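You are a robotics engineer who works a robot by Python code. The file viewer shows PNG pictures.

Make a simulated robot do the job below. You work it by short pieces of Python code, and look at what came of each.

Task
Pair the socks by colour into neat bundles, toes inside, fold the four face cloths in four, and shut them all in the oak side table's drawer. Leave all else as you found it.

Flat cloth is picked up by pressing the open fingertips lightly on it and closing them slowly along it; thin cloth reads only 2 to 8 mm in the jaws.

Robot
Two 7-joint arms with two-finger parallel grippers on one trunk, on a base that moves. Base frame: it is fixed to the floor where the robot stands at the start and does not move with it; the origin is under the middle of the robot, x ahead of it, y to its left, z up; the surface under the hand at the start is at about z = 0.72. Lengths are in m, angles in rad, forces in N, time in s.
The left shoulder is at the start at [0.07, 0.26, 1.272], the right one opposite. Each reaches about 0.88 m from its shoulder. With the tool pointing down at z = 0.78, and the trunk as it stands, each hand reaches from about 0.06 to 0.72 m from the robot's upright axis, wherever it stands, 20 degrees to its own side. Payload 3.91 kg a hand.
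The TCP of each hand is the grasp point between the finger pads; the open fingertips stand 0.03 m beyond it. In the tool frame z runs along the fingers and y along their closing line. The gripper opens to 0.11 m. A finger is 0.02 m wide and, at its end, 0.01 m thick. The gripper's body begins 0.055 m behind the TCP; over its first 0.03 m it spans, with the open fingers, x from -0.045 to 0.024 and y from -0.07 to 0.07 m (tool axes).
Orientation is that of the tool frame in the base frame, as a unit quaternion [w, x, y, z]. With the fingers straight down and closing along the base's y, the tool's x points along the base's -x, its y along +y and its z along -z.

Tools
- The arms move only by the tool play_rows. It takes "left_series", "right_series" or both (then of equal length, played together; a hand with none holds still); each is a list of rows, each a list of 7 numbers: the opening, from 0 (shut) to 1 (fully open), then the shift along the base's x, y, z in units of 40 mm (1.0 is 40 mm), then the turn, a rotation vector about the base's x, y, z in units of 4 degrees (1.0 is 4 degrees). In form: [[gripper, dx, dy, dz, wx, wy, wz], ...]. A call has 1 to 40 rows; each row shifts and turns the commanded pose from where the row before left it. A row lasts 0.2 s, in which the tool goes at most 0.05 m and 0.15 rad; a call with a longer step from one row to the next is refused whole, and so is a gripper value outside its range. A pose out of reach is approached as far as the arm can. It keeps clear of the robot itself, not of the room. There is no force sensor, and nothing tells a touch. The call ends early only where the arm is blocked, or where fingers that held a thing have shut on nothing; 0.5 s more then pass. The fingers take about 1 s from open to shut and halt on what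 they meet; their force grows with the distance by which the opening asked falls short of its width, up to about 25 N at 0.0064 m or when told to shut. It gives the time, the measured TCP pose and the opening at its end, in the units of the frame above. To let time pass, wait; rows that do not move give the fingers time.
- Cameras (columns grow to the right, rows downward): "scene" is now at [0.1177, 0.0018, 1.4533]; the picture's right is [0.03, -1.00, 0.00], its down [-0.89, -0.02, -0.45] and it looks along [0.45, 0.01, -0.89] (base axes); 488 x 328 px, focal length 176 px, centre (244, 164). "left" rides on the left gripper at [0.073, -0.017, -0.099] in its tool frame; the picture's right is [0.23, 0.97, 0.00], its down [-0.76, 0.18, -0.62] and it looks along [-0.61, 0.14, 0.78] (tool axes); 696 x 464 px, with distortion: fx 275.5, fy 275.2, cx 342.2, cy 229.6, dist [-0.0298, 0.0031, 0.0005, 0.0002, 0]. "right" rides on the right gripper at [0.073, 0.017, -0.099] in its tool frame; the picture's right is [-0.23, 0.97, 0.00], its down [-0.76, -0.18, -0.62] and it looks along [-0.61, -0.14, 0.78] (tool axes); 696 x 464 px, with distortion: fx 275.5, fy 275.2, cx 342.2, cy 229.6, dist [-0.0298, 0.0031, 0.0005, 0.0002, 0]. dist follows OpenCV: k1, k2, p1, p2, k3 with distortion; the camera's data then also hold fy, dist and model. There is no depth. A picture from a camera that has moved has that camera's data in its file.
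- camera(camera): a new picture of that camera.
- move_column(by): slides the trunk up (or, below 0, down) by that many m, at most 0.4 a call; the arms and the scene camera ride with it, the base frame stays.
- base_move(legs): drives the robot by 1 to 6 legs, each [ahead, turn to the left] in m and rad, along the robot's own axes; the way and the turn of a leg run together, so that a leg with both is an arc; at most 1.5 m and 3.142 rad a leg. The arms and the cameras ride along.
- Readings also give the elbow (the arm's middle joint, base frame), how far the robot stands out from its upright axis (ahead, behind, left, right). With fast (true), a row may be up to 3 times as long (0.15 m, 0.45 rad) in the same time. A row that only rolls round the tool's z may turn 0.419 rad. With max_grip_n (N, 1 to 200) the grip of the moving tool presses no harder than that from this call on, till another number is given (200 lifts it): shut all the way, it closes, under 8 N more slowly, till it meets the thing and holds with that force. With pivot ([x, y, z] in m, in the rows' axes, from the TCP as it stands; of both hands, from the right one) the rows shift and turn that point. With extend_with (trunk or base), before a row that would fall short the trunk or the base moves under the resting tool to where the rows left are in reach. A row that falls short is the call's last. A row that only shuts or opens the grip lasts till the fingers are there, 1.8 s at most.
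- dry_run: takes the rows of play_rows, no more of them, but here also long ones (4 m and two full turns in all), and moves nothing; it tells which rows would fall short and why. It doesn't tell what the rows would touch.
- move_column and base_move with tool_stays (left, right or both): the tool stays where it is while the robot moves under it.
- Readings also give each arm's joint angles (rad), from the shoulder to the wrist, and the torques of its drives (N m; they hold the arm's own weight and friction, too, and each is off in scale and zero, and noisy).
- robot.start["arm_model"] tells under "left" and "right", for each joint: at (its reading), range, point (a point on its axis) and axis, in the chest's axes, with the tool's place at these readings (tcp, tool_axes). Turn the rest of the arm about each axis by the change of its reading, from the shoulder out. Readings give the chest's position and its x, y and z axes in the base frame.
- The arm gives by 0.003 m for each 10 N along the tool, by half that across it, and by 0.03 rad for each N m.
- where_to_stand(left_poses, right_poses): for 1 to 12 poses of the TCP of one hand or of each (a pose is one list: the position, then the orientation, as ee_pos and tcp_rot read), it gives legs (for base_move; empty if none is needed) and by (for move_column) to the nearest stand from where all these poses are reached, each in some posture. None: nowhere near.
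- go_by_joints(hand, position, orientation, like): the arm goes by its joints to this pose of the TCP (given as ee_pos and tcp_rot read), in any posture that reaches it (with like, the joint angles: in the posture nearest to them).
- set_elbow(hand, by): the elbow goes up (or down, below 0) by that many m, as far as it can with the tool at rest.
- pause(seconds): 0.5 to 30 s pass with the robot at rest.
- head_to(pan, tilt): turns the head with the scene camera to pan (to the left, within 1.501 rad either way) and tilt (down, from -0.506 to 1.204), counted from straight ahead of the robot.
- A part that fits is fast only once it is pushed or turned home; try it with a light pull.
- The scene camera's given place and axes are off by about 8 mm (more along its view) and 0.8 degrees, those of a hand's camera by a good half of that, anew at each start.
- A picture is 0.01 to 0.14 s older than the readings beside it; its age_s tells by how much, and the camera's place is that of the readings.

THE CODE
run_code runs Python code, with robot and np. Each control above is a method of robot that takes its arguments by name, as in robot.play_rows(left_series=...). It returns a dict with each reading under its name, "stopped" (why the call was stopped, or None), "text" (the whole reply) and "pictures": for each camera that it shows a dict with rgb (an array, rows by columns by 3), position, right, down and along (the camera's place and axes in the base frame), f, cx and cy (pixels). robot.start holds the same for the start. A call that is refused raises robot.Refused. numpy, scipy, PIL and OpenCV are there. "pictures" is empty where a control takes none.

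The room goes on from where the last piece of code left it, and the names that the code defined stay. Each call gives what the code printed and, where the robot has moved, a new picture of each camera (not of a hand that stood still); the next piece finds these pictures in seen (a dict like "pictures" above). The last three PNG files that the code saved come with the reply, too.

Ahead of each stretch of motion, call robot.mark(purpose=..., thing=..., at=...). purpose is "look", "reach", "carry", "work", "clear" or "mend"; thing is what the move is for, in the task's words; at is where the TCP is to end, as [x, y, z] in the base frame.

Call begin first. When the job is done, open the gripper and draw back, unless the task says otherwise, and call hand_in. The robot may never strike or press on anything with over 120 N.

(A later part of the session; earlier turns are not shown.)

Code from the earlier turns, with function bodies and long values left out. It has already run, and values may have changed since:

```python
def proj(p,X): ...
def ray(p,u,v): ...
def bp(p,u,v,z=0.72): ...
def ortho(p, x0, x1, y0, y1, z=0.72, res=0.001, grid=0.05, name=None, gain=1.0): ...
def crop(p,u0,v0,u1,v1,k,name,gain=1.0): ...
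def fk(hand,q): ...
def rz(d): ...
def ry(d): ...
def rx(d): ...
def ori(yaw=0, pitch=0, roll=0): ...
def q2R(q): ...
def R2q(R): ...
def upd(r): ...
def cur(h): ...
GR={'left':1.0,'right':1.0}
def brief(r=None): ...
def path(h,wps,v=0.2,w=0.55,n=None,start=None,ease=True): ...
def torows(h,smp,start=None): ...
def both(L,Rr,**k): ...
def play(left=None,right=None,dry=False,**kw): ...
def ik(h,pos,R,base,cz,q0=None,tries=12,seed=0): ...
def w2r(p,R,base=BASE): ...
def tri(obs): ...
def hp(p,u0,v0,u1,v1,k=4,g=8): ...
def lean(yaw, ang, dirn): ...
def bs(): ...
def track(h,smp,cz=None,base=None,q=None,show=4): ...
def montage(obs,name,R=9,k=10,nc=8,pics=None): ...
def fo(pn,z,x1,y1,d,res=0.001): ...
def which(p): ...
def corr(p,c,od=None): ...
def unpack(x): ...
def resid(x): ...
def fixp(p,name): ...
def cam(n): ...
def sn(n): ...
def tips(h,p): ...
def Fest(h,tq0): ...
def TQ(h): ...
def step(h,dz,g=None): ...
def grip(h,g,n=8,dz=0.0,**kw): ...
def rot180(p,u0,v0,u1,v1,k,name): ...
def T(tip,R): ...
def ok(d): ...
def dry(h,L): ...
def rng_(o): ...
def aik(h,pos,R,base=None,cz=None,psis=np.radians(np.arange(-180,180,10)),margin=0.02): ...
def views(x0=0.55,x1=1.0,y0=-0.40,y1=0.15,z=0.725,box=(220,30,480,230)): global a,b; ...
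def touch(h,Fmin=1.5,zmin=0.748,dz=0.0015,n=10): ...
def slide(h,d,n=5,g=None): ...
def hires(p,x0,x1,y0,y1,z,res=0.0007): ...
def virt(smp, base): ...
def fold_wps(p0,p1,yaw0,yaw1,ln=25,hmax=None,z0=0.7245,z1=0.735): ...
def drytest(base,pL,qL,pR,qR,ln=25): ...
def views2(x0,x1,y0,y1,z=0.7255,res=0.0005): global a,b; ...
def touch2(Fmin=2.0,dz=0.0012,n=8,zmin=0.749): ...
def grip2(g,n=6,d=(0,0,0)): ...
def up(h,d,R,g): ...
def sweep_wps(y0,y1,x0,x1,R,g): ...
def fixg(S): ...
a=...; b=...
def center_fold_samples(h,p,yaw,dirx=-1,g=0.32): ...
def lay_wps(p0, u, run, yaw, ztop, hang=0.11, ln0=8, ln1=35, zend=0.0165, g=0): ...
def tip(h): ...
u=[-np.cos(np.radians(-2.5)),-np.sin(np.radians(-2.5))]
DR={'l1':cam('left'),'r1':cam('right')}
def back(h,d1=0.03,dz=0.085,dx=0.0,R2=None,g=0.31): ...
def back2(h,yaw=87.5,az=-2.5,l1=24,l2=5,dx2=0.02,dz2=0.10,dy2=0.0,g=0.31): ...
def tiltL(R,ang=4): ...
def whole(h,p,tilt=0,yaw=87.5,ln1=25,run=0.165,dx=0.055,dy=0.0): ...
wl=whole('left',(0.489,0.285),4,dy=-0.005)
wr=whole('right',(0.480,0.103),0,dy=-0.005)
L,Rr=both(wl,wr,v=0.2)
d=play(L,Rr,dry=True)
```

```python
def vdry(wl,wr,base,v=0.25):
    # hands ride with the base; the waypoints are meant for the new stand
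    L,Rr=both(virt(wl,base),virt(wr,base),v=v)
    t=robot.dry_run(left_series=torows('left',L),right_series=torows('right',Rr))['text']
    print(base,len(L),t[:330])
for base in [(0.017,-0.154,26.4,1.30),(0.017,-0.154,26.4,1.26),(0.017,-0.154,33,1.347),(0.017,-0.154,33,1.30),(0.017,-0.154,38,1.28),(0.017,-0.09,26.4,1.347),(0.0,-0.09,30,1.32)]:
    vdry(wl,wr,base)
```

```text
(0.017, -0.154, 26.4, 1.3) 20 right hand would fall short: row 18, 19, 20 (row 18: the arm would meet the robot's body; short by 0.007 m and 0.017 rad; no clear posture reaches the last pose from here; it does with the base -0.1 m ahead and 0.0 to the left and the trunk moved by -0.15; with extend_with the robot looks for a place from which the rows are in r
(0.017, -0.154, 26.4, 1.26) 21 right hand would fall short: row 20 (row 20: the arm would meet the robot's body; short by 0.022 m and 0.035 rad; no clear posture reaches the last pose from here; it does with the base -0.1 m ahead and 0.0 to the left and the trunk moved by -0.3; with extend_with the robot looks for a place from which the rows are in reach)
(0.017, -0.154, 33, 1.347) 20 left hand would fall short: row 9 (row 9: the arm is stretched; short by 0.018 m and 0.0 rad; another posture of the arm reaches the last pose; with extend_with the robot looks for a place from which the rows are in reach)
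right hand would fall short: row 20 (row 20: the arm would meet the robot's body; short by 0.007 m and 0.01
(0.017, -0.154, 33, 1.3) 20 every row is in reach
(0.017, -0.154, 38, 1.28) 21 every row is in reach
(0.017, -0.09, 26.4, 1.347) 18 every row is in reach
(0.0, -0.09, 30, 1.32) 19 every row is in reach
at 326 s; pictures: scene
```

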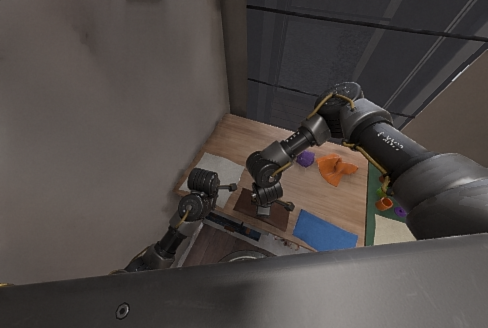

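```python
robot.mark(purpose='reach',thing='white face cloth',at=[0.489,0.283,0.754])
upd(robot.base_move(legs=[[0,0.155]])); upd(robot.move_column(by=-0.055)); brief()
L,Rr=both(wl,wr,v=0.2); d=play(L,Rr,dry=True)
if ok(d):
    L,Rr=both([wl[0]],[wr[0]],v=0.2); play(L,Rr); brief()
    views2(0.30,0.66,0.0,0.40,0.724,0.0005)
```

```text
t 328.9 stopped None base [0.0198, -0.162, 0.624] chest z 1.2928
left [0.2897, 0.1465, 0.8136] z [ 0.081  0.034 -0.996] y [-0.924 -0.372 -0.088] gap 0.0329 
   q [0.12, 0.077, -0.682, 1.892, 0.33, -1.874, 1.7] tq [9.27, -4.03, 1.34, 6.36, 0.07, 0.2, -0.07] elb [-0.022, 0.141, 0.92]
right [0.3601, -0.0331, 0.8137] z [ 0.087  0.028 -0.996] y [-0.925 -0.37  -0.091] gap 0.0346 
   q [1.337, 0.089, -2.175, 1.963, -1.119, -0.524, 2.098] tq [15.74, 0.1, 6.65, 3.34, 0.0, -0.47, -0.09] elb [0.532, -0.123, 1.188]
dry: [20, 20] every row is in reach
left err mm [-1.  -0.  -0.1] deg 0.28
right err mm [ 0.6 -0.1  0.2] deg 0.13
t 330.9 stopped None base [0.0198, -0.162, 0.624] chest z 1.2928
left [0.478, 0.2779, 0.8098] z [-0.001  0.065 -0.998] y [-0.999  0.044  0.004] gap 0.0329 
   q [0.679, -0.187, -0.323, 0.894, 0.11, -1.576, 1.161] tq [21.23, -4.81, 0.4, 7.05, 0.13, 0.1, -0.02] elb [0.181, 0.177, 1.024]
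right [0.4706, 0.0979, 0.8102] z [-0.001  0.001 -1.   ] y [-0.999  0.042  0.001] gap 0.0346 
   q [1.34, 0.024, -2.032, 1.246, -1.058, -0.075, 1.922] tq [19.97, -0.25, 7.16, 1.19, 0.1, -0.24, -0.1] elb [0.517, -0.101, 1.193]
at 331 s; pictures: scene, right, left, a.png, b.png
```

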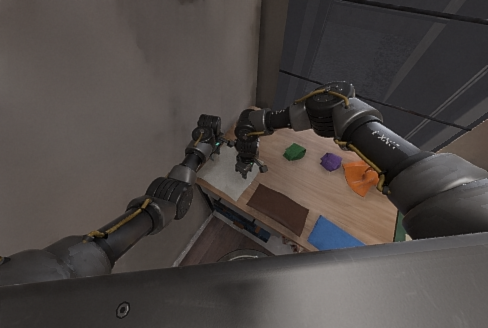

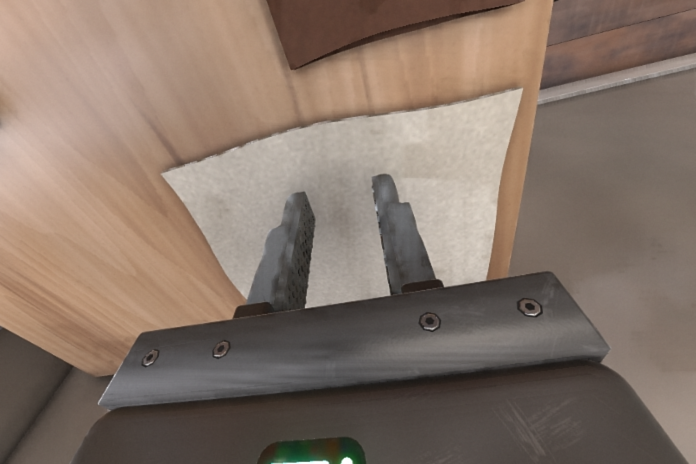

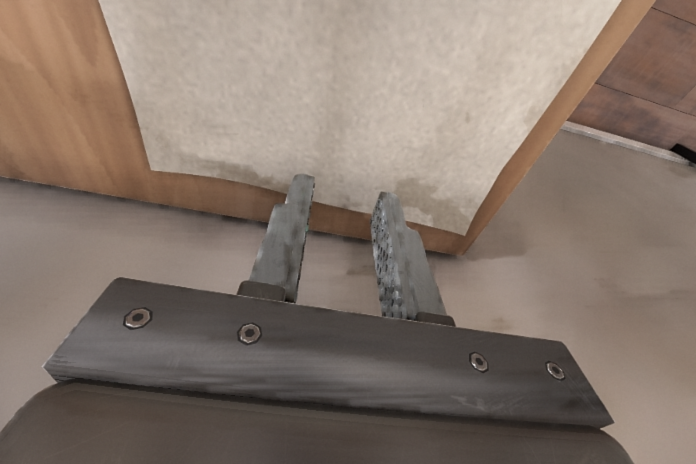

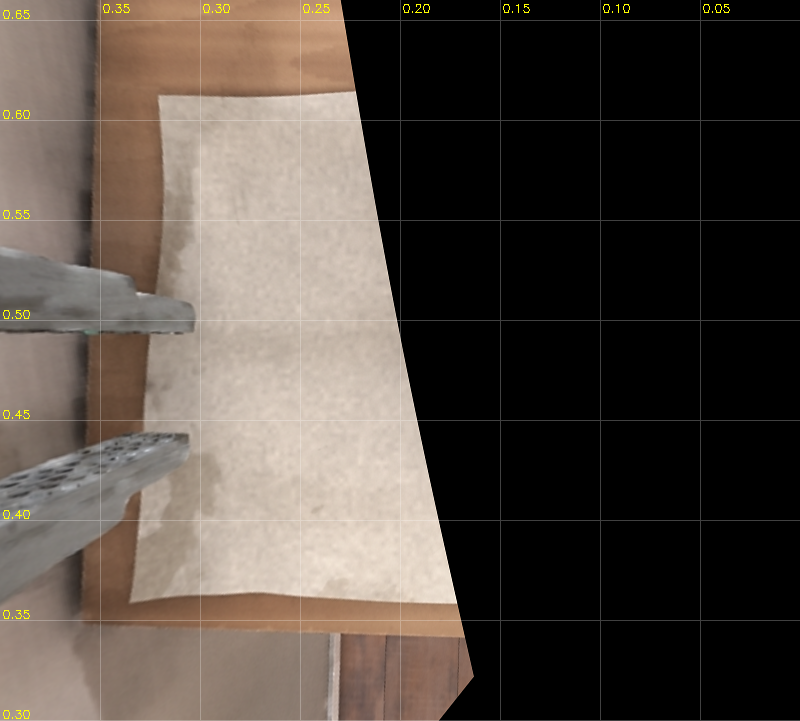

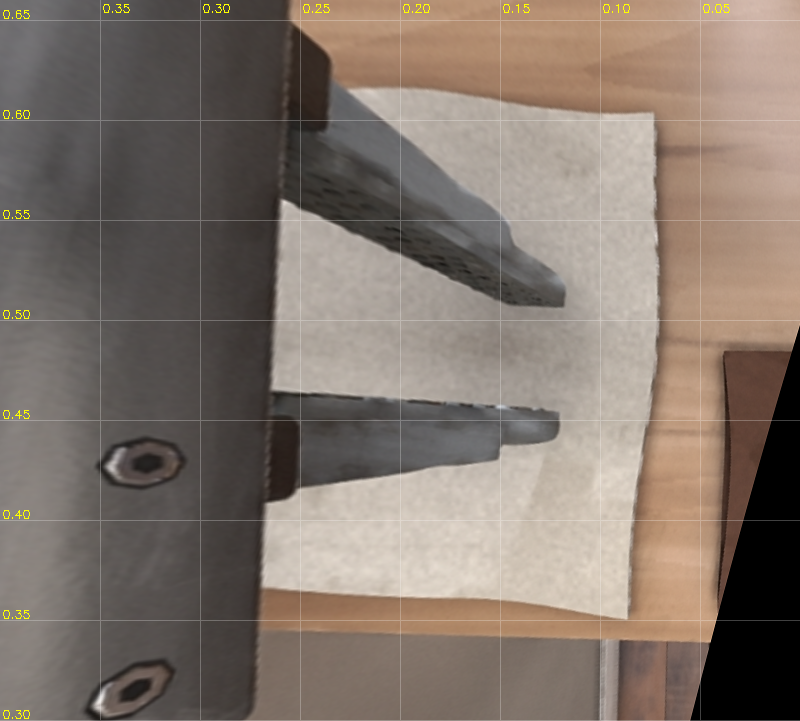

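```python
RL=tiltL(ori(87.5)); RR_=ori(87.5)
L,Rr=both([(T([0.489,0.285,0.7275],RL),RL,0.31)],[(T([0.480,0.104,0.727],RR_),RR_,0.31)],v=0.1)
play(L,Rr); tq=touch2(2.0,dz=0.0015)
robot.mark(purpose='work',thing='white face cloth: pinch its middle line',at=[0.489,0.283,0.754])
grip2(0,n=7); brief()
```

```text
left err mm [ 0.3  0.2 -0.2] deg 0.3
right err mm [-0.8  0.  -0.3] deg 0.27
[[0.7561, -1.0, 0.7554, 0.6], [0.7549, 0.9, 0.7543, 2.2], [0.7543, 1.8, 0.7545, 4.3], [0.754, 3.0, 0.7545, 3.8]]
t 341.9 stopped None base [0.0198, -0.162, 0.624] chest z 1.2931
left [0.4908, 0.2839, 0.754] z [ 0.003  0.072 -0.997] y [-0.999  0.041  0.   ] gap 0.0043 
   q [0.831, -0.237, -0.269, 0.398, 0.077, -1.23, 1.189] tq [19.87, -3.36, 0.13, 4.86, 0.33, 0.11, -0.04] elb [0.22, 0.184, 1.069]
right [0.4793, 0.1041, 0.7547] z [ 0.     0.003 -1.   ] y [-0.999  0.042  0.   ] gap 0.0057 
   q [1.239, -0.049, -2.112, 1.007, -0.956, -0.021, 1.806] tq [18.36, 0.23, 5.3, 1.06, -0.51, -0.13, -0.05] elb [0.49, -0.088, 1.156]
at 342 s; pictures: scene, right, left
```

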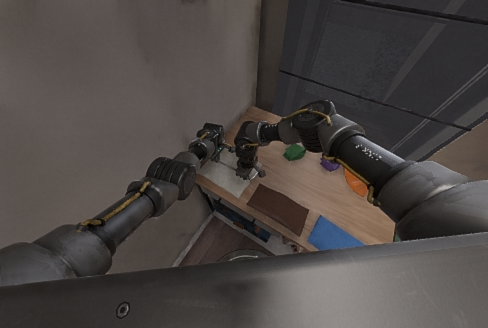

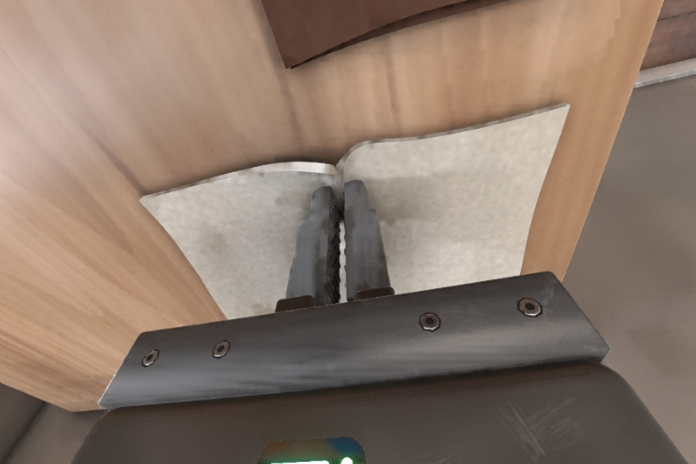

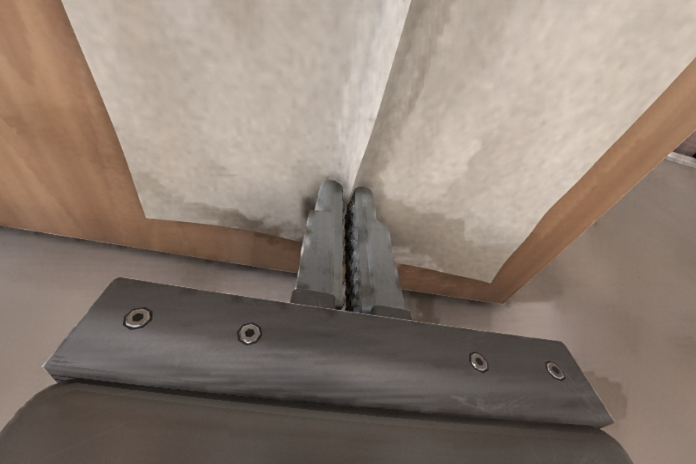

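```python
robot.mark(purpose='work',thing='white face cloth: first fold',at=[0.545,0.278,0.887])
z0=lambda W:[(p,R,0) for p,R,g in W]
L,Rr=both(z0(wl[2:4]),z0(wr[2:4]),v=0.12)
d=play(L,Rr,dry=True)
if ok(d):
    play(L,Rr); brief()
    b=cam('right'); crop(b,240,60,460,260,4,'b.png')
    s=cam('scene'); crop(s,170,100,310,220,7,'c.png',1.8)
```

```text
dry: [8, 8] every row is in reach
left err mm [-1.1 -0.3 -2.8] deg 0.45
right err mm [ 1.1 -0.3 -1.1] deg 0.45
t 344.0 stopped None base [0.0198, -0.162, 0.624] chest z 1.2919
left [0.5417, 0.2778, 0.8843] z [ 0.131  0.065 -0.989] y [-0.99   0.052 -0.128] gap 0.0043 
   q [0.815, -0.253, -0.267, 0.855, 0.138, -1.553, 1.129] tq [23.86, -4.91, 0.5, 7.57, 0.0, 0.21, -0.09] elb [0.219, 0.176, 1.064]
right [0.5349, 0.0979, 0.8861] z [ 0.142 -0.013 -0.99 ] y [-0.989  0.044 -0.143] gap 0.0054 
   q [1.51, 0.059, -2.037, 1.311, -1.159, -0.073, 1.948] tq [21.3, 1.05, 7.19, 0.72, -0.35, -0.45, -0.01] elb [0.534, -0.104, 1.255]
at 344 s; pictures: scene, right, left, b.png, c.png
```

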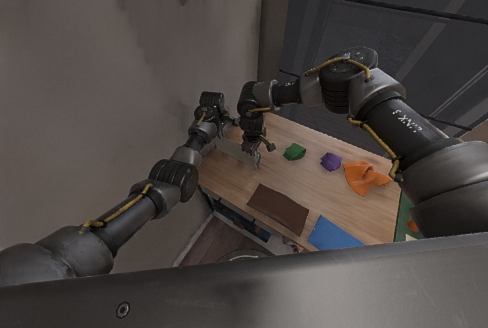

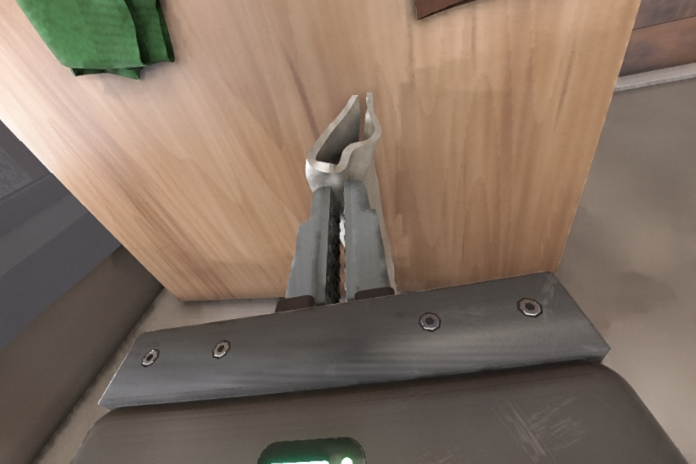

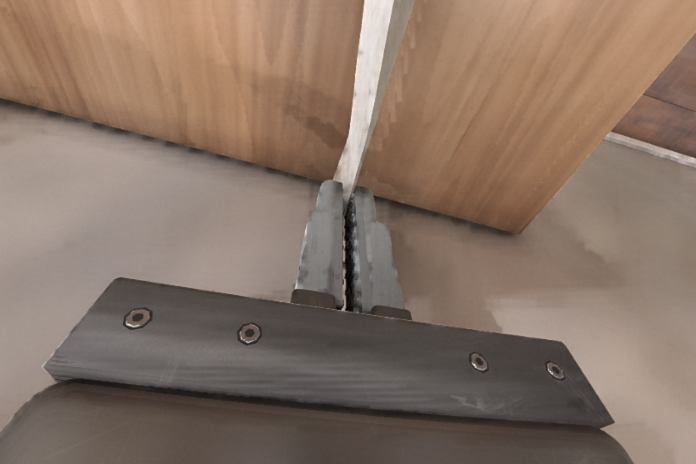

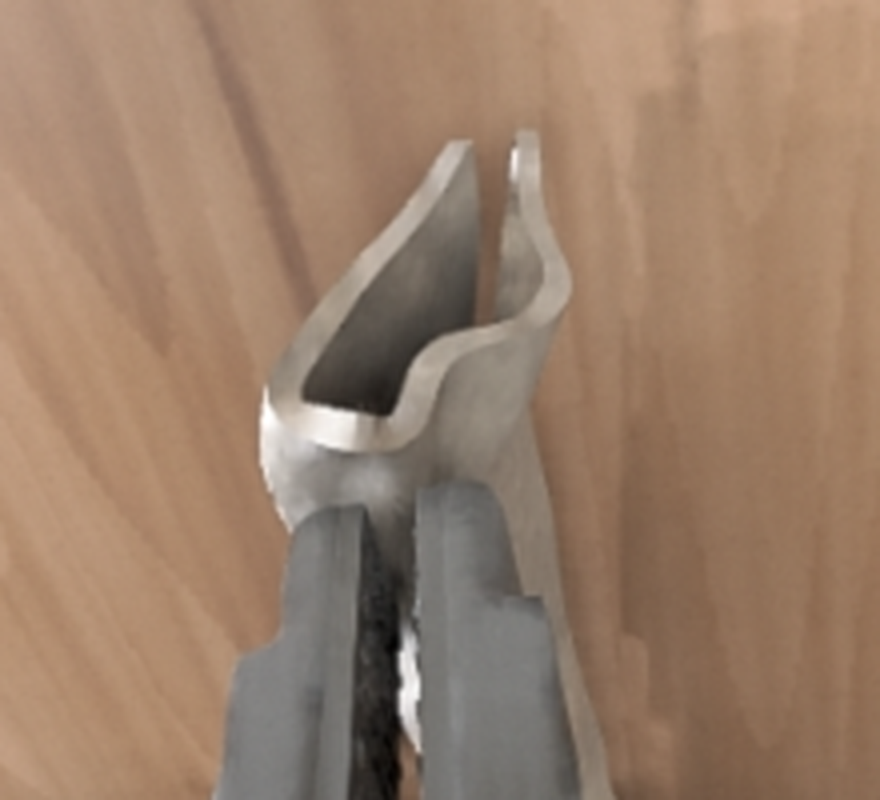

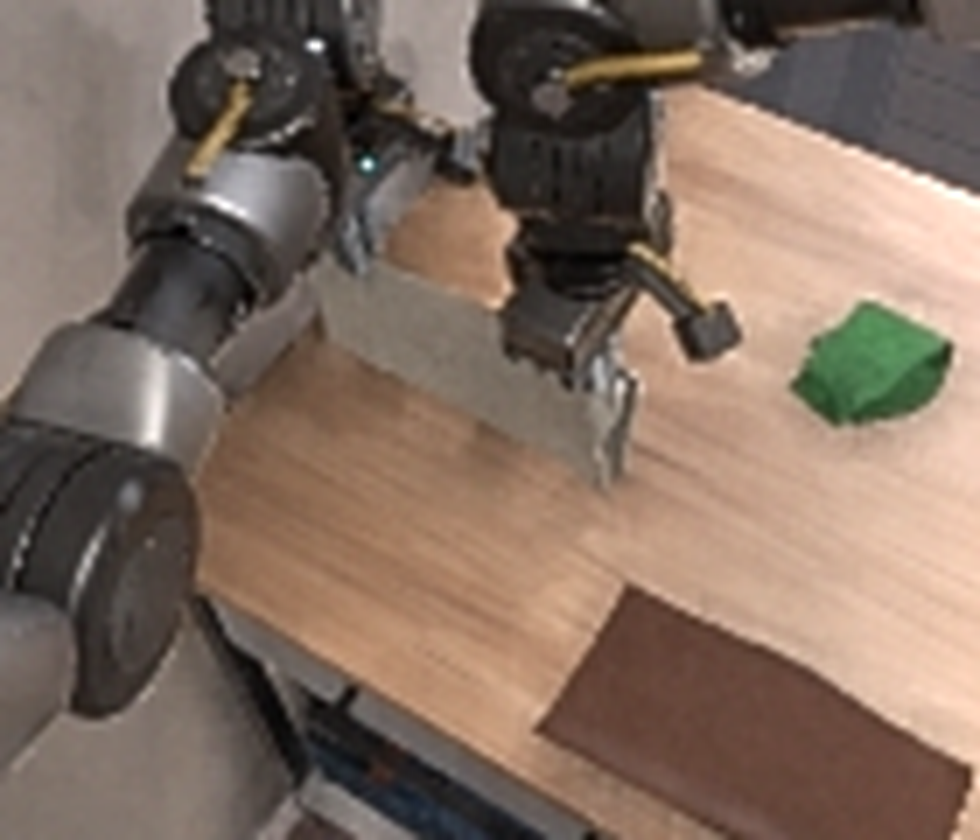

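```python
robot.mark(purpose='work',thing='white face cloth: first fold',at=[0.369,0.286,0.764])
L,Rr=both(z0(wl[4:]),z0(wr[4:]),v=0.12)
d=play(L,Rr,dry=True)
if ok(d):
    play(L,Rr); brief()
    b=cam('right'); crop(b,200,60,460,260,4,'b.png')
```

```text
dry: [11, 11] every row is in reach
left err mm [0.3 0.1 0. ] deg 0.34
right err mm [-1.   0.3  0.2] deg 0.48
t 346.9 stopped None base [0.0198, -0.162, 0.624] chest z 1.2925
left [0.3698, 0.286, 0.7642] z [ 0.425  0.049 -0.904] y [-0.904  0.07  -0.422] gap 0.0043 
   q [0.164, -0.169, 0.08, 1.531, -0.241, -1.304, 1.045] tq [12.78, -2.87, -1.49, 7.39, -0.11, 0.41, -0.06] elb [0.037, 0.097, 0.929]
right [0.3595, 0.1061, 0.7644] z [ 0.42  -0.013 -0.908] y [-0.907  0.045 -0.42 ] gap 0.0054 
   q [1.15, -0.351, -2.173, 1.183, -1.326, -0.529, 2.381] tq [15.87, -3.51, 6.06, 2.19, -0.66, -0.53, 0.01] elb [0.392, -0.024, 1.135]
at 347 s; pictures: scene, right, left, b.png
```

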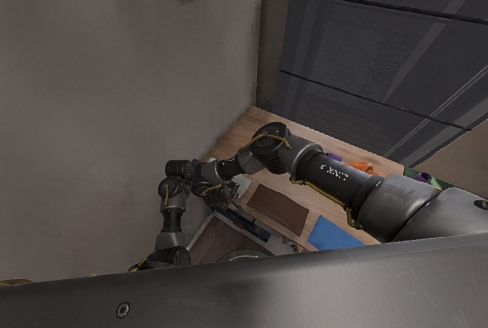

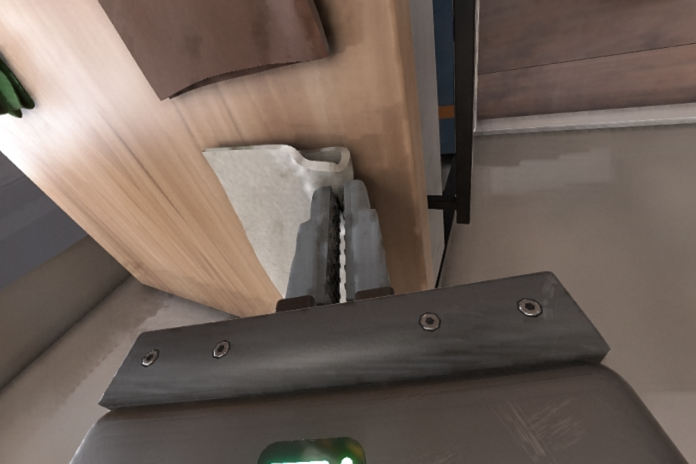

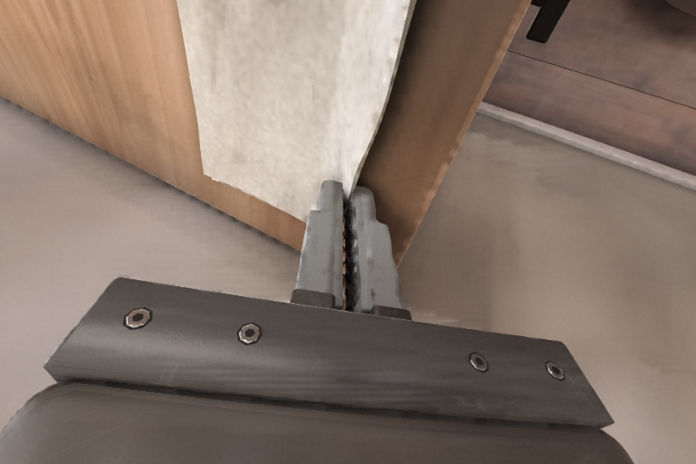

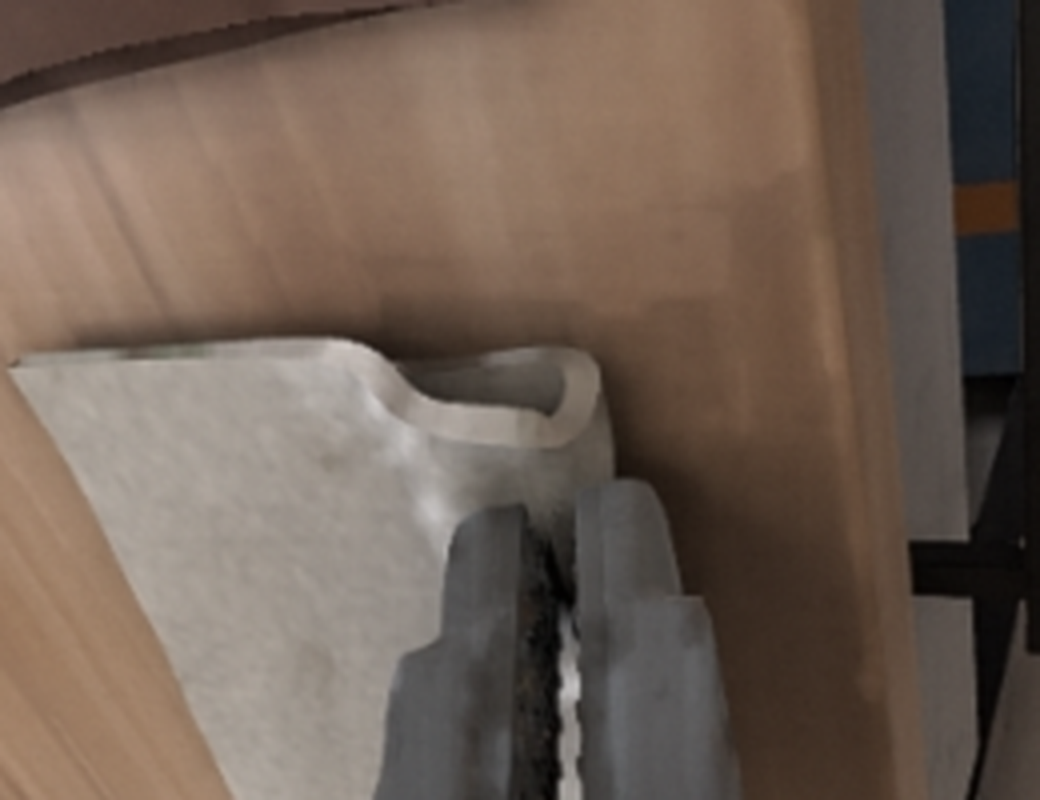

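```python
DR.update({'l4':cam('left'),'r4':cam('right')})
robot.mark(purpose='clear',thing='white face cloth',at=[0.40,0.25,0.87])
grip2(0.22,n=2,d=(0,0,0.002))
wl2=back2('left',l1=18,l2=5,dy2=-0.03); wl2=[(p,tiltL(R),g) for p,R,g in wl2]
L,Rr=both(wl2,back2('right',l1=17,l2=5,dy2=-0.04),v=0.12)
d=play(L,Rr,dry=True)
if ok(d):
    play(L,Rr); brief()
    views2(0.28,0.56,0.0,0.40,0.729,0.0005)
```

```text
dry: [7, 7] every row is in reach
left err mm [0.3 0.1 0.6] deg 0.41
right err mm [0.2 0.2 0.1] deg 0.54
t 349.8 stopped None base [0.0198, -0.162, 0.624] chest z 1.2924
left [0.3991, 0.2569, 0.8691] z [ 0.087  0.059 -0.994] y [-0.995  0.048 -0.085] gap 0.0332 
   q [0.408, -0.124, -0.243, 1.564, -0.129, -1.888, 1.293] tq [16.49, -5.42, 0.39, 7.31, -0.03, 0.2, -0.07] elb [0.102, 0.152, 0.961]
right [0.3898, 0.0654, 0.8693] z [ 0.087 -0.01  -0.996] y [-0.995  0.036 -0.088] gap 0.0343 
   q [1.449, -0.016, -2.011, 1.698, -1.22, -0.232, 2.377] tq [17.84, 0.26, 7.92, 1.67, -0.22, -0.31, -0.07] elb [0.514, -0.084, 1.233]
at 350 s; pictures: scene, right, left, a.png, b.png
```

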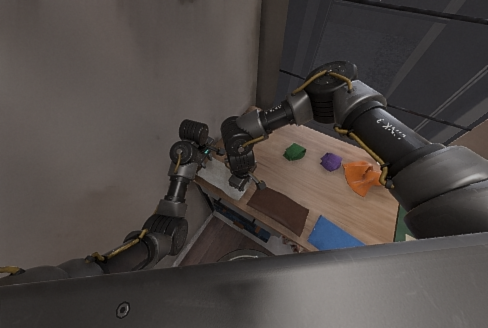

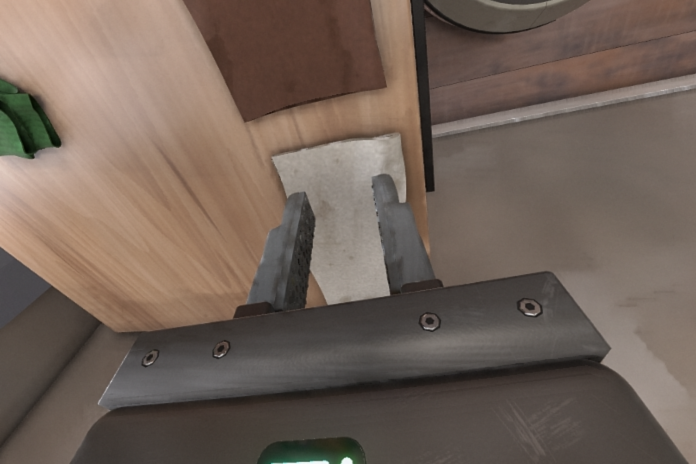

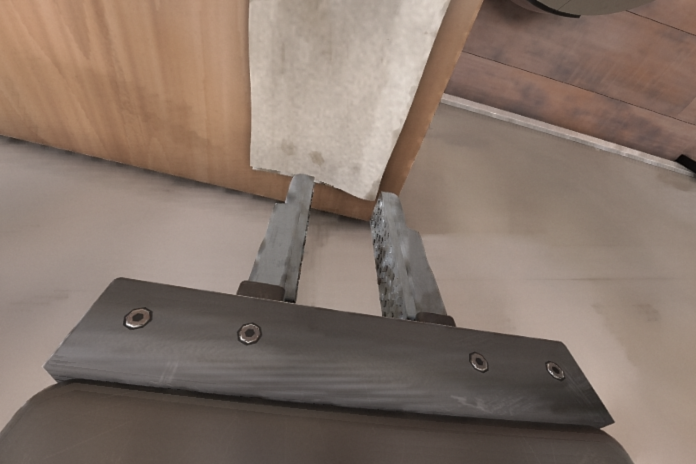

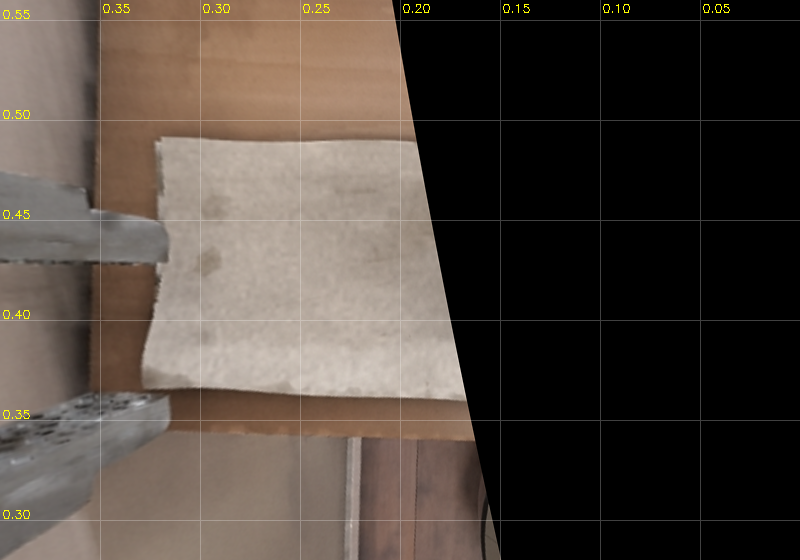

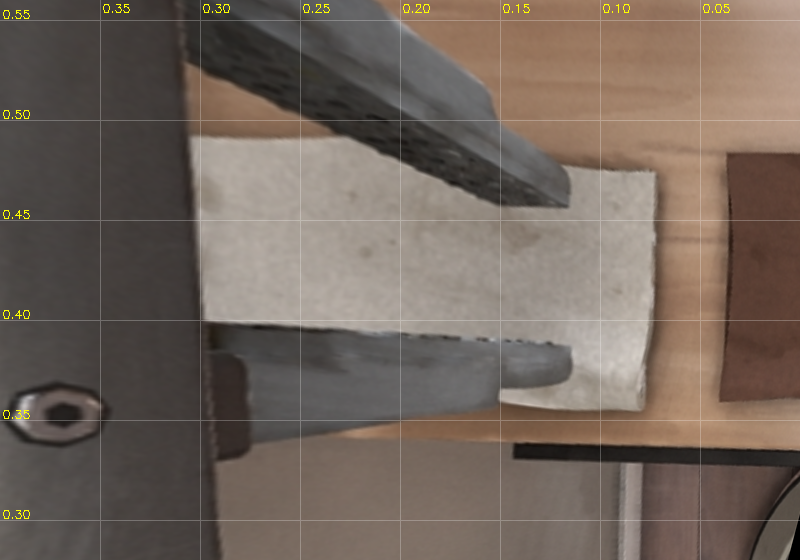

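```python
DR.update({'l5':a,'r5':b,'s5':cam('scene')})
crop(DR['r1'],390,40,560,310,4,'a.png',1.5)
crop(DR['r4'],380,60,520,300,4,'b.png',2.0)
crop(DR['l1'],390,20,560,330,4,'c.png',1.8)
for k in DR: print(k,DR[k]['position'].round(3))
```

```text
l1 [ 0.313 -0.063  0.848]
r1 [ 0.276 -0.258  0.831]
l2 [ 0.397 -0.066  0.964]
r2 [ 0.352 -0.261  0.966]
l3 [0.36  0.028 0.964]
r3 [ 0.368 -0.171  0.965]
l4 [0.342 0.204 0.851]
r4 [0.299 0.03  0.845]
l5 [0.405 0.175 0.959]
r5 [ 0.361 -0.011  0.966]
s5 [ 0.127 -0.089  1.478]
at 350 s; pictures: a.png, b.png, c.png
```

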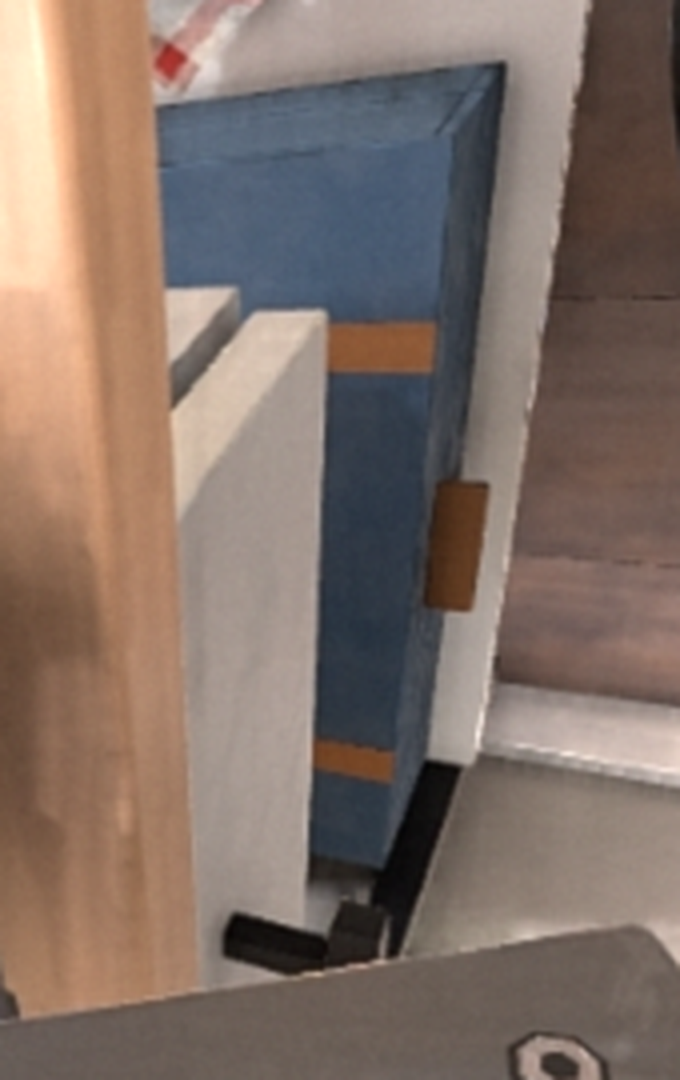

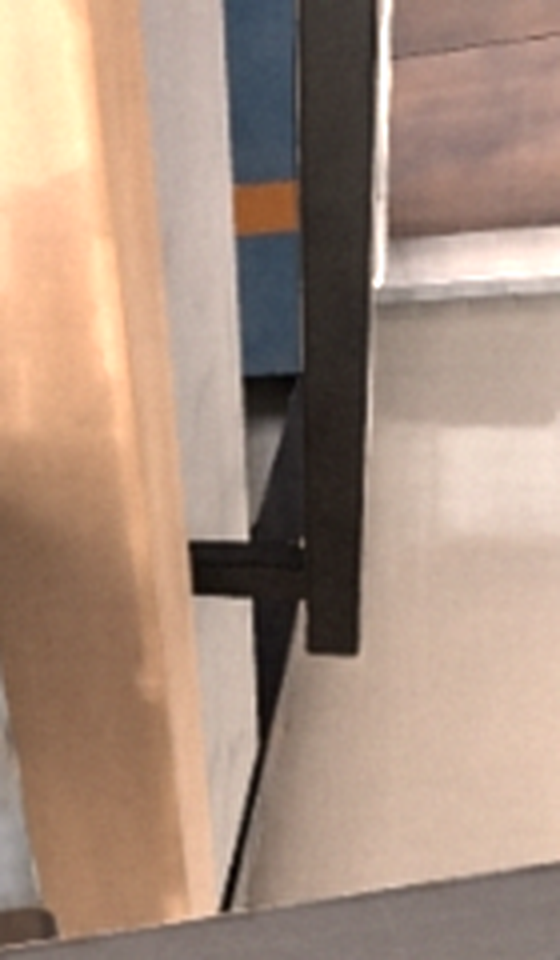

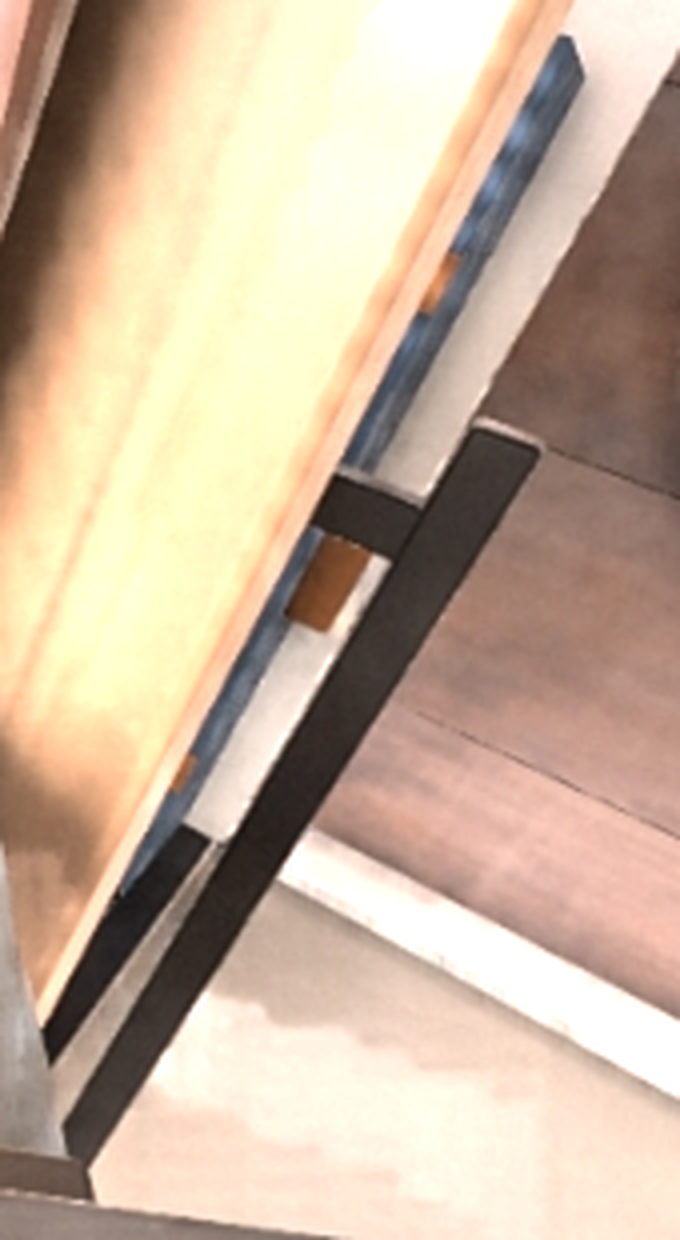

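```python
print('right end',tri([(DR['l1'],516.3,130.0),(DR['r2'],431,194),(DR['r3'],408,145),(DR['r1'],480.5,265.8)]))
print('left end',tri([(DR['r4'],463.3,223.8),(DR['r5'],430,191),(DR['l3'],330.5,183)]))
def bpx(p,u,v,x):
    d=ray(p,u,v); t=(x-p['position'][0])/d[0]; return p['position']+t*d
p=DR['r1']
for x in (0.345,0.35,0.355,0.36):
    print(x,'front lower right',bpx(p,390+326/4,40+312/4,x).round(3),'post foot',bpx(p,390+228/4,40+935/4,x).round(3), 'lower edge', bpx(p,390+305/4,40+900/4,x).round(3),bpx(DR['r4'],380+225/4,60+0/4,x).round(3),bpx(DR['r4'],380+258/4,60+700/4,x).round(3))
crop(DR['r2'],400,0,696,200,3,'a.png',1.8); crop(DR['l2'],400,0,696,200,3,'b.png',1.8)
crop(DR['s5'],180,170,340,270,6,'c.png',2.2)
```

```text
right end (array([ 0.31648067, -0.03178948,  0.62481343]), [array([-0.7, -0.7]), array([-0.1,  0. ]), array([-1.2, -0.7]), array([2.3, 1.6])])
left end (array([0.32340884, 0.19974069, 0.6423908 ]), [array([-0.5, -0.3]), array([ 1.3, -0.3]), array([-1. , -0.2])])
0.345 front lower right [ 0.345 -0.158  0.561] post foot [ 0.345 -0.034  0.646] lower edge [0.345 0.022 0.578] [0.345 0.076 0.594] [0.345 0.239 0.616]
0.35 front lower right [ 0.35  -0.15   0.541] post foot [ 0.35  -0.017  0.632] lower edge [0.35  0.042 0.56 ] [0.35  0.081 0.567] [0.35  0.261 0.592]
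0.355 front lower right [ 0.355 -0.143  0.521] post foot [ 0.355 -0.001  0.619] lower edge [0.355 0.063 0.541] [0.355 0.085 0.539] [0.355 0.284 0.567]
0.36 front lower right [ 0.36  -0.136  0.502] post foot [0.36  0.015 0.606] lower edge [0.36  0.083 0.523] [0.36  0.09  0.512] [0.36  0.307 0.542]
at 350 s; pictures: a.png, b.png, c.png
```

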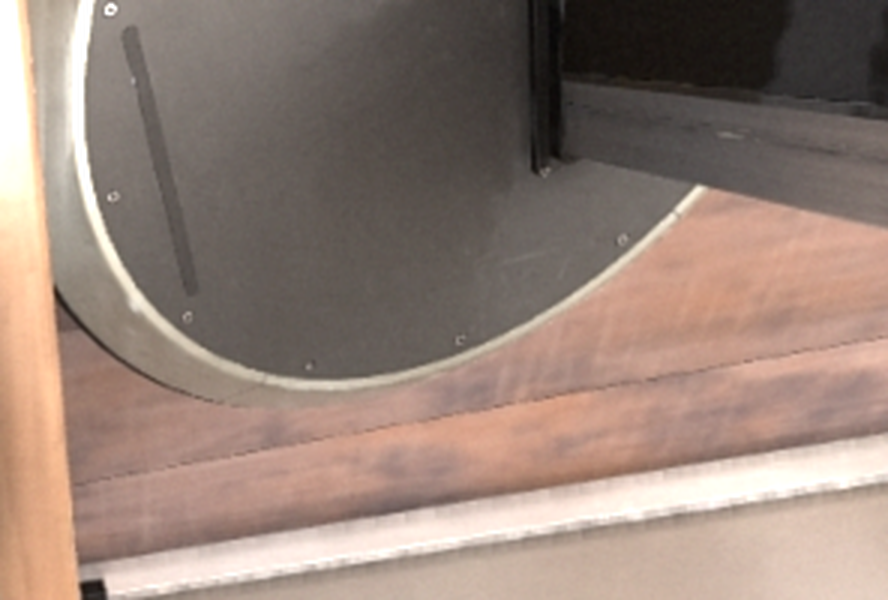

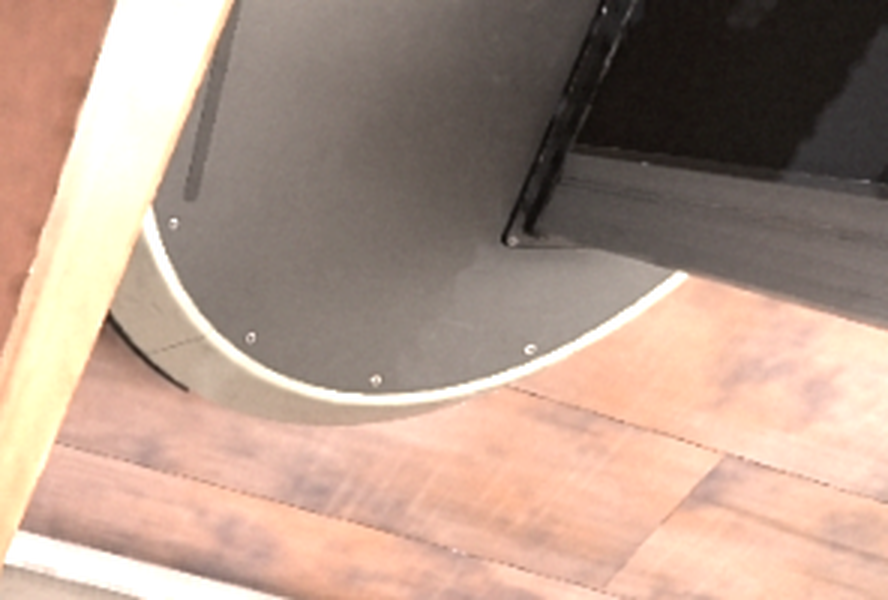

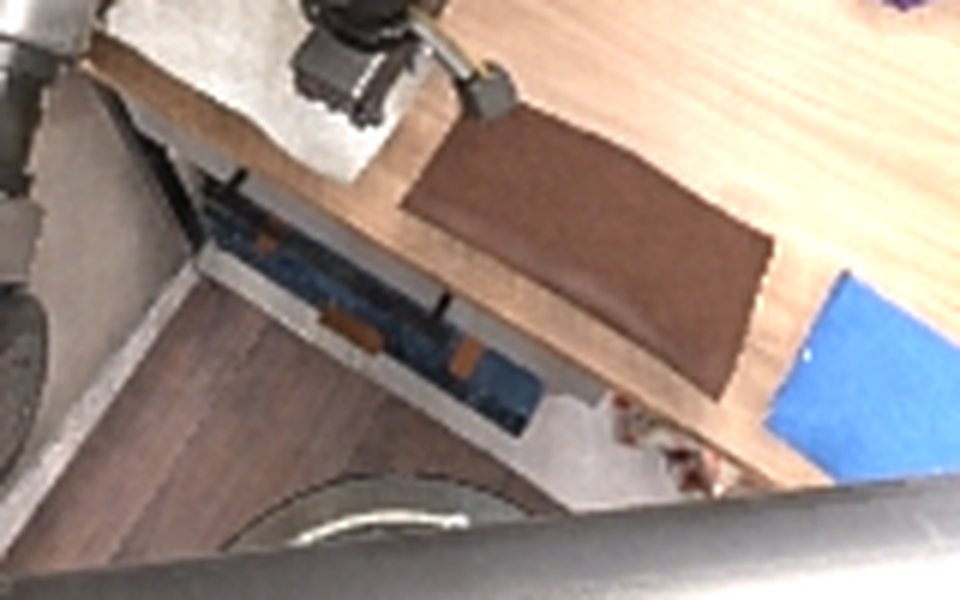

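```python
X,e=tri([(DR['r2'],580,57.3),(DR['l2'],569,81)]); print(X,e, rz(-np.degrees(0.197))@(X-[0.0241,-0.1584,0]))
s=cam('scene'); crop(s,330,145,410,215,12,'c.png',1.3)
ortho(s,0.60,0.95,-0.55,-0.20,z=0.735,res=0.0005,name='a.png',gain=1.2)
```

```text
[-0.05758634 -0.05823745  0.25310713] [array([-0.3, -0. ]), array([0.2, 0.1])] [-0.06050174  0.11421355  0.25310713]
at 350 s; pictures: c.png, a.png
```

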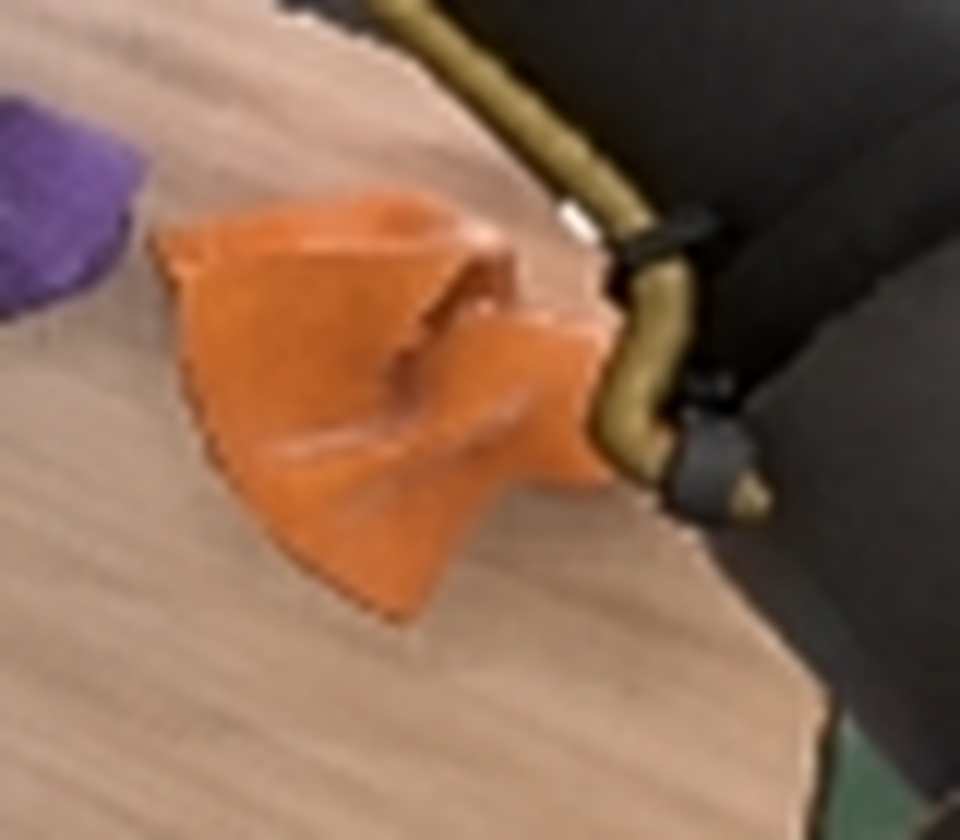

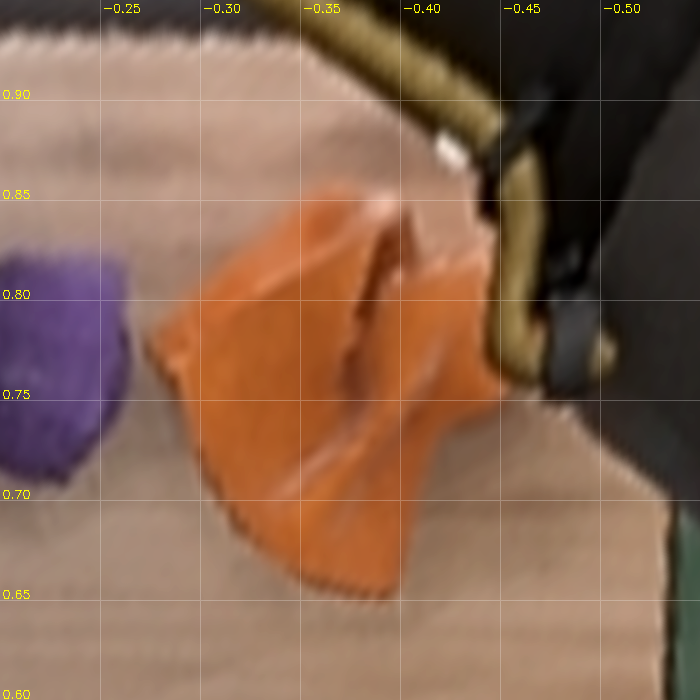

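```python
AZ=-1.6; ux=np.array([np.cos(np.radians(AZ)),np.sin(np.radians(AZ)),0]); uy=np.array([-ux[1],ux[0],0])
HB=np.array([0.320,0.083,0.630])
def hpose(d,ln=65,off=0.0,ydel=0.0):
    R=lean(88.4,ln,AZ); return (HB-ux*d+uy*ydel-R[:,2]*(0.016+off),R,0.4)
wl=[hpose(0,off=0.07),hpose(0),hpose(0.15),hpose(0.35)]
wr=[(np.array([0.40,-0.36,0.86]),ori(-6),0.36)]
for base in [(-0.133,-0.235,15,1.292),(-0.133,-0.235,15,1.22),(-0.133,-0.235,5,1.22),(-0.133,-0.235,25,1.22)]:
    vdry(wl,wr,base)
    for w in wl[1:]:
        o=aik('left',w[0],w[1],(base[0],base[1],np.radians(base[2])),base[3]); print('   ',[(p,list(E.round(2)),round(float(q[5]),2)) for p,q,E in o if p in (0,20,40)][:3])
```

```text
(-0.133, -0.235, 15, 1.292) 27 every row is in reach
    [(0, [np.float64(-0.1), np.float64(0.04), np.float64(0.91)], 0.13), (20, [np.float64(-0.11), np.float64(0.08), np.float64(0.92)], 0.16), (40, [np.float64(-0.1), np.float64(0.11), np.float64(0.92)], 0.14)]
    [(0, [np.float64(-0.18), np.float64(-0.03), np.float64(0.92)], 0.01), (20, [np.float64(-0.22), np.float64(0.0), np.float64(0.92)], 0.14), (40, [np.float64(-0.24), np.float64(0.05), np.float64(0.93)], 0.22)]
    []
(-0.133, -0.235, 15, 1.22) 28 left hand would fall short: row 7, 8, 9, 10, 11, 12, 13, 14, 15 (row 7: the arm would meet the robot's body; short by 0.014 m and 0.07 rad; another posture of the arm reaches the last pose; with extend_with the robot looks for a place from which the rows are in reach)
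right hand would fall short: row 24, 25, 27 (row 24: joint 5,
    [(0, [np.float64(-0.14), np.float64(0.03), np.float64(0.84)], -0.14), (20, [np.float64(-0.15), np.float64(0.09), np.float64(0.84)], -0.11), (40, [np.float64(-0.14), np.float64(0.14), np.float64(0.86)], -0.12)]
    [(0, [np.float64(-0.21), np.float64(-0.07), np.float64(0.86)], -0.17), (20, [np.float64(-0.25), np.float64(-0.02), np.float64(0.86)], -0.07), (40, [np.float64(-0.28), np.float64(0.04), np.float64(0.87)], -0.01)]
    []
(-0.133, -0.235, 5, 1.22) 28 left hand would fall short: row 7, 8, 9, 10, 11, 12, 13, 14, 15, 16 (row 7: the arm would meet the robot's body; short by 0.015 m and 0.052 rad; another posture of the arm reaches the last pose; with extend_with the robot looks for a place from which the rows are in reach)
    [(0, [np.float64(-0.14), np.float64(0.01), np.float64(0.84)], -0.13), (20, [np.float64(-0.15), np.float64(0.07), np.float64(0.85)], -0.09), (40, [np.float64(-0.14), np.float64(0.12), np.float64(0.86)], -0.09)]
    [(40, [np.float64(-0.2), np.float64(-0.07), np.float64(0.87)], -0.1)]
    []
(-0.133, -0.235, 25, 1.22) 27 right hand would fall short: row 18, 19, 20, 21, 23, 25 (row 18: joint 5, 7 at its end (1 is at the shoulder); short by 0.006 m and 0.035 rad; another posture of the arm reaches the last pose; with extend_with the robot looks for a place from which the rows are in reach)
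    [(0, [np.float64(-0.15), np.float64(0.04), np.float64(0.84)], -0.13), (20, [np.float64(-0.15), np.float64(0.09), np.float64(0.85)], -0.1), (40, [np.float64(-0.14), np.float64(0.14), np.float64(0.86)], -0.12)]
    [(0, [np.float64(-0.26), np.float64(-0.03), np.float64(0.85)], -0.13), (20, [np.float64(-0.29), np.float64(0.03), np.float64(0.86)], -0.07), (40, [np.float64(-0.29), np.float64(0.09), np.float64(0.86)], -0.04)]
    []
at 350 s; pictures: scene
```

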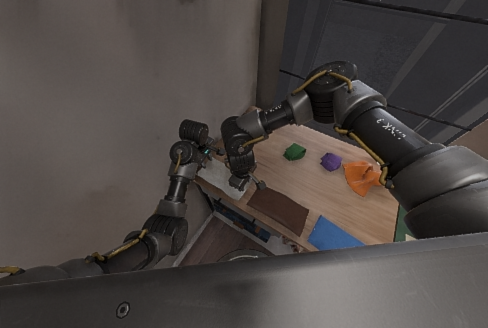

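```python
robot.mark(purpose='reach',thing="oak side table's drawer handle",at=list(map(float,hpose(0,off=0.06)[0])))
upd(robot.base_move(legs=[[-0.17,-0.34]])); brief()
p0,_=cur('left'); w=hpose(0,off=0.06)
mid=(np.array([0.275,0.06,0.80]),lean(88.4,40,AZ),0.4)
L,Rr=both([mid,w],wr,v=0.2)
d=play(L,Rr,dry=True)
if ok(d):
    play(L,Rr); brief()
```

```text
t 351.9 stopped None base [-0.1283, -0.2313, 0.264] chest z 1.2923
left [0.3675, 0.0272, 0.8684] z [ 0.103  0.022 -0.994] y [-0.917  0.39  -0.086] gap 0.0332 
   q [0.408, -0.124, -0.243, 1.564, -0.127, -1.888, 1.292] tq [17.07, -4.65, 0.25, 6.72, 0.01, 0.11, -0.09] elb [0.052, 0.031, 0.961]
right [0.2921, -0.1497, 0.8684] z [ 0.079 -0.036 -0.996] y [-0.921  0.379 -0.087] gap 0.0343 
   q [1.447, -0.012, -2.009, 1.703, -1.218, -0.239, 2.377] tq [17.75, 1.17, 7.9, 2.29, -0.07, -0.3, -0.1] elb [0.357, -0.334, 1.233]
dry: [15, 15] every row is in reach
left err mm [-0.6 -0.9  0.7] deg 0.3
right err mm [-0.5 -0.3  0.5] deg 0.22
t 355.9 stopped None base [-0.1283, -0.2313, 0.264] chest z 1.2932
left [0.2505, 0.084, 0.6628] z [ 0.907 -0.023 -0.42 ] y [-0.42   0.015 -0.908] gap 0.0451 
   q [-0.176, -0.049, 0.159, 1.25, -0.405, 0.017, 1.335] tq [3.95, -1.1, -0.16, 6.76, -0.41, 0.8, 0.01] elb [-0.164, 0.014, 0.916]
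right [0.3995, -0.3603, 0.8605] z [ 0.     0.002 -1.   ] y [0.108 0.994 0.002] gap 0.0375 
   q [1.292, 0.642, -1.737, 1.726, -1.271, -0.272, 3.009] tq [18.33, 2.81, 8.06, 3.08, 0.05, -0.32, 0.01] elb [0.356, -0.578, 1.2]
at 356 s; pictures: scene, right, left
```

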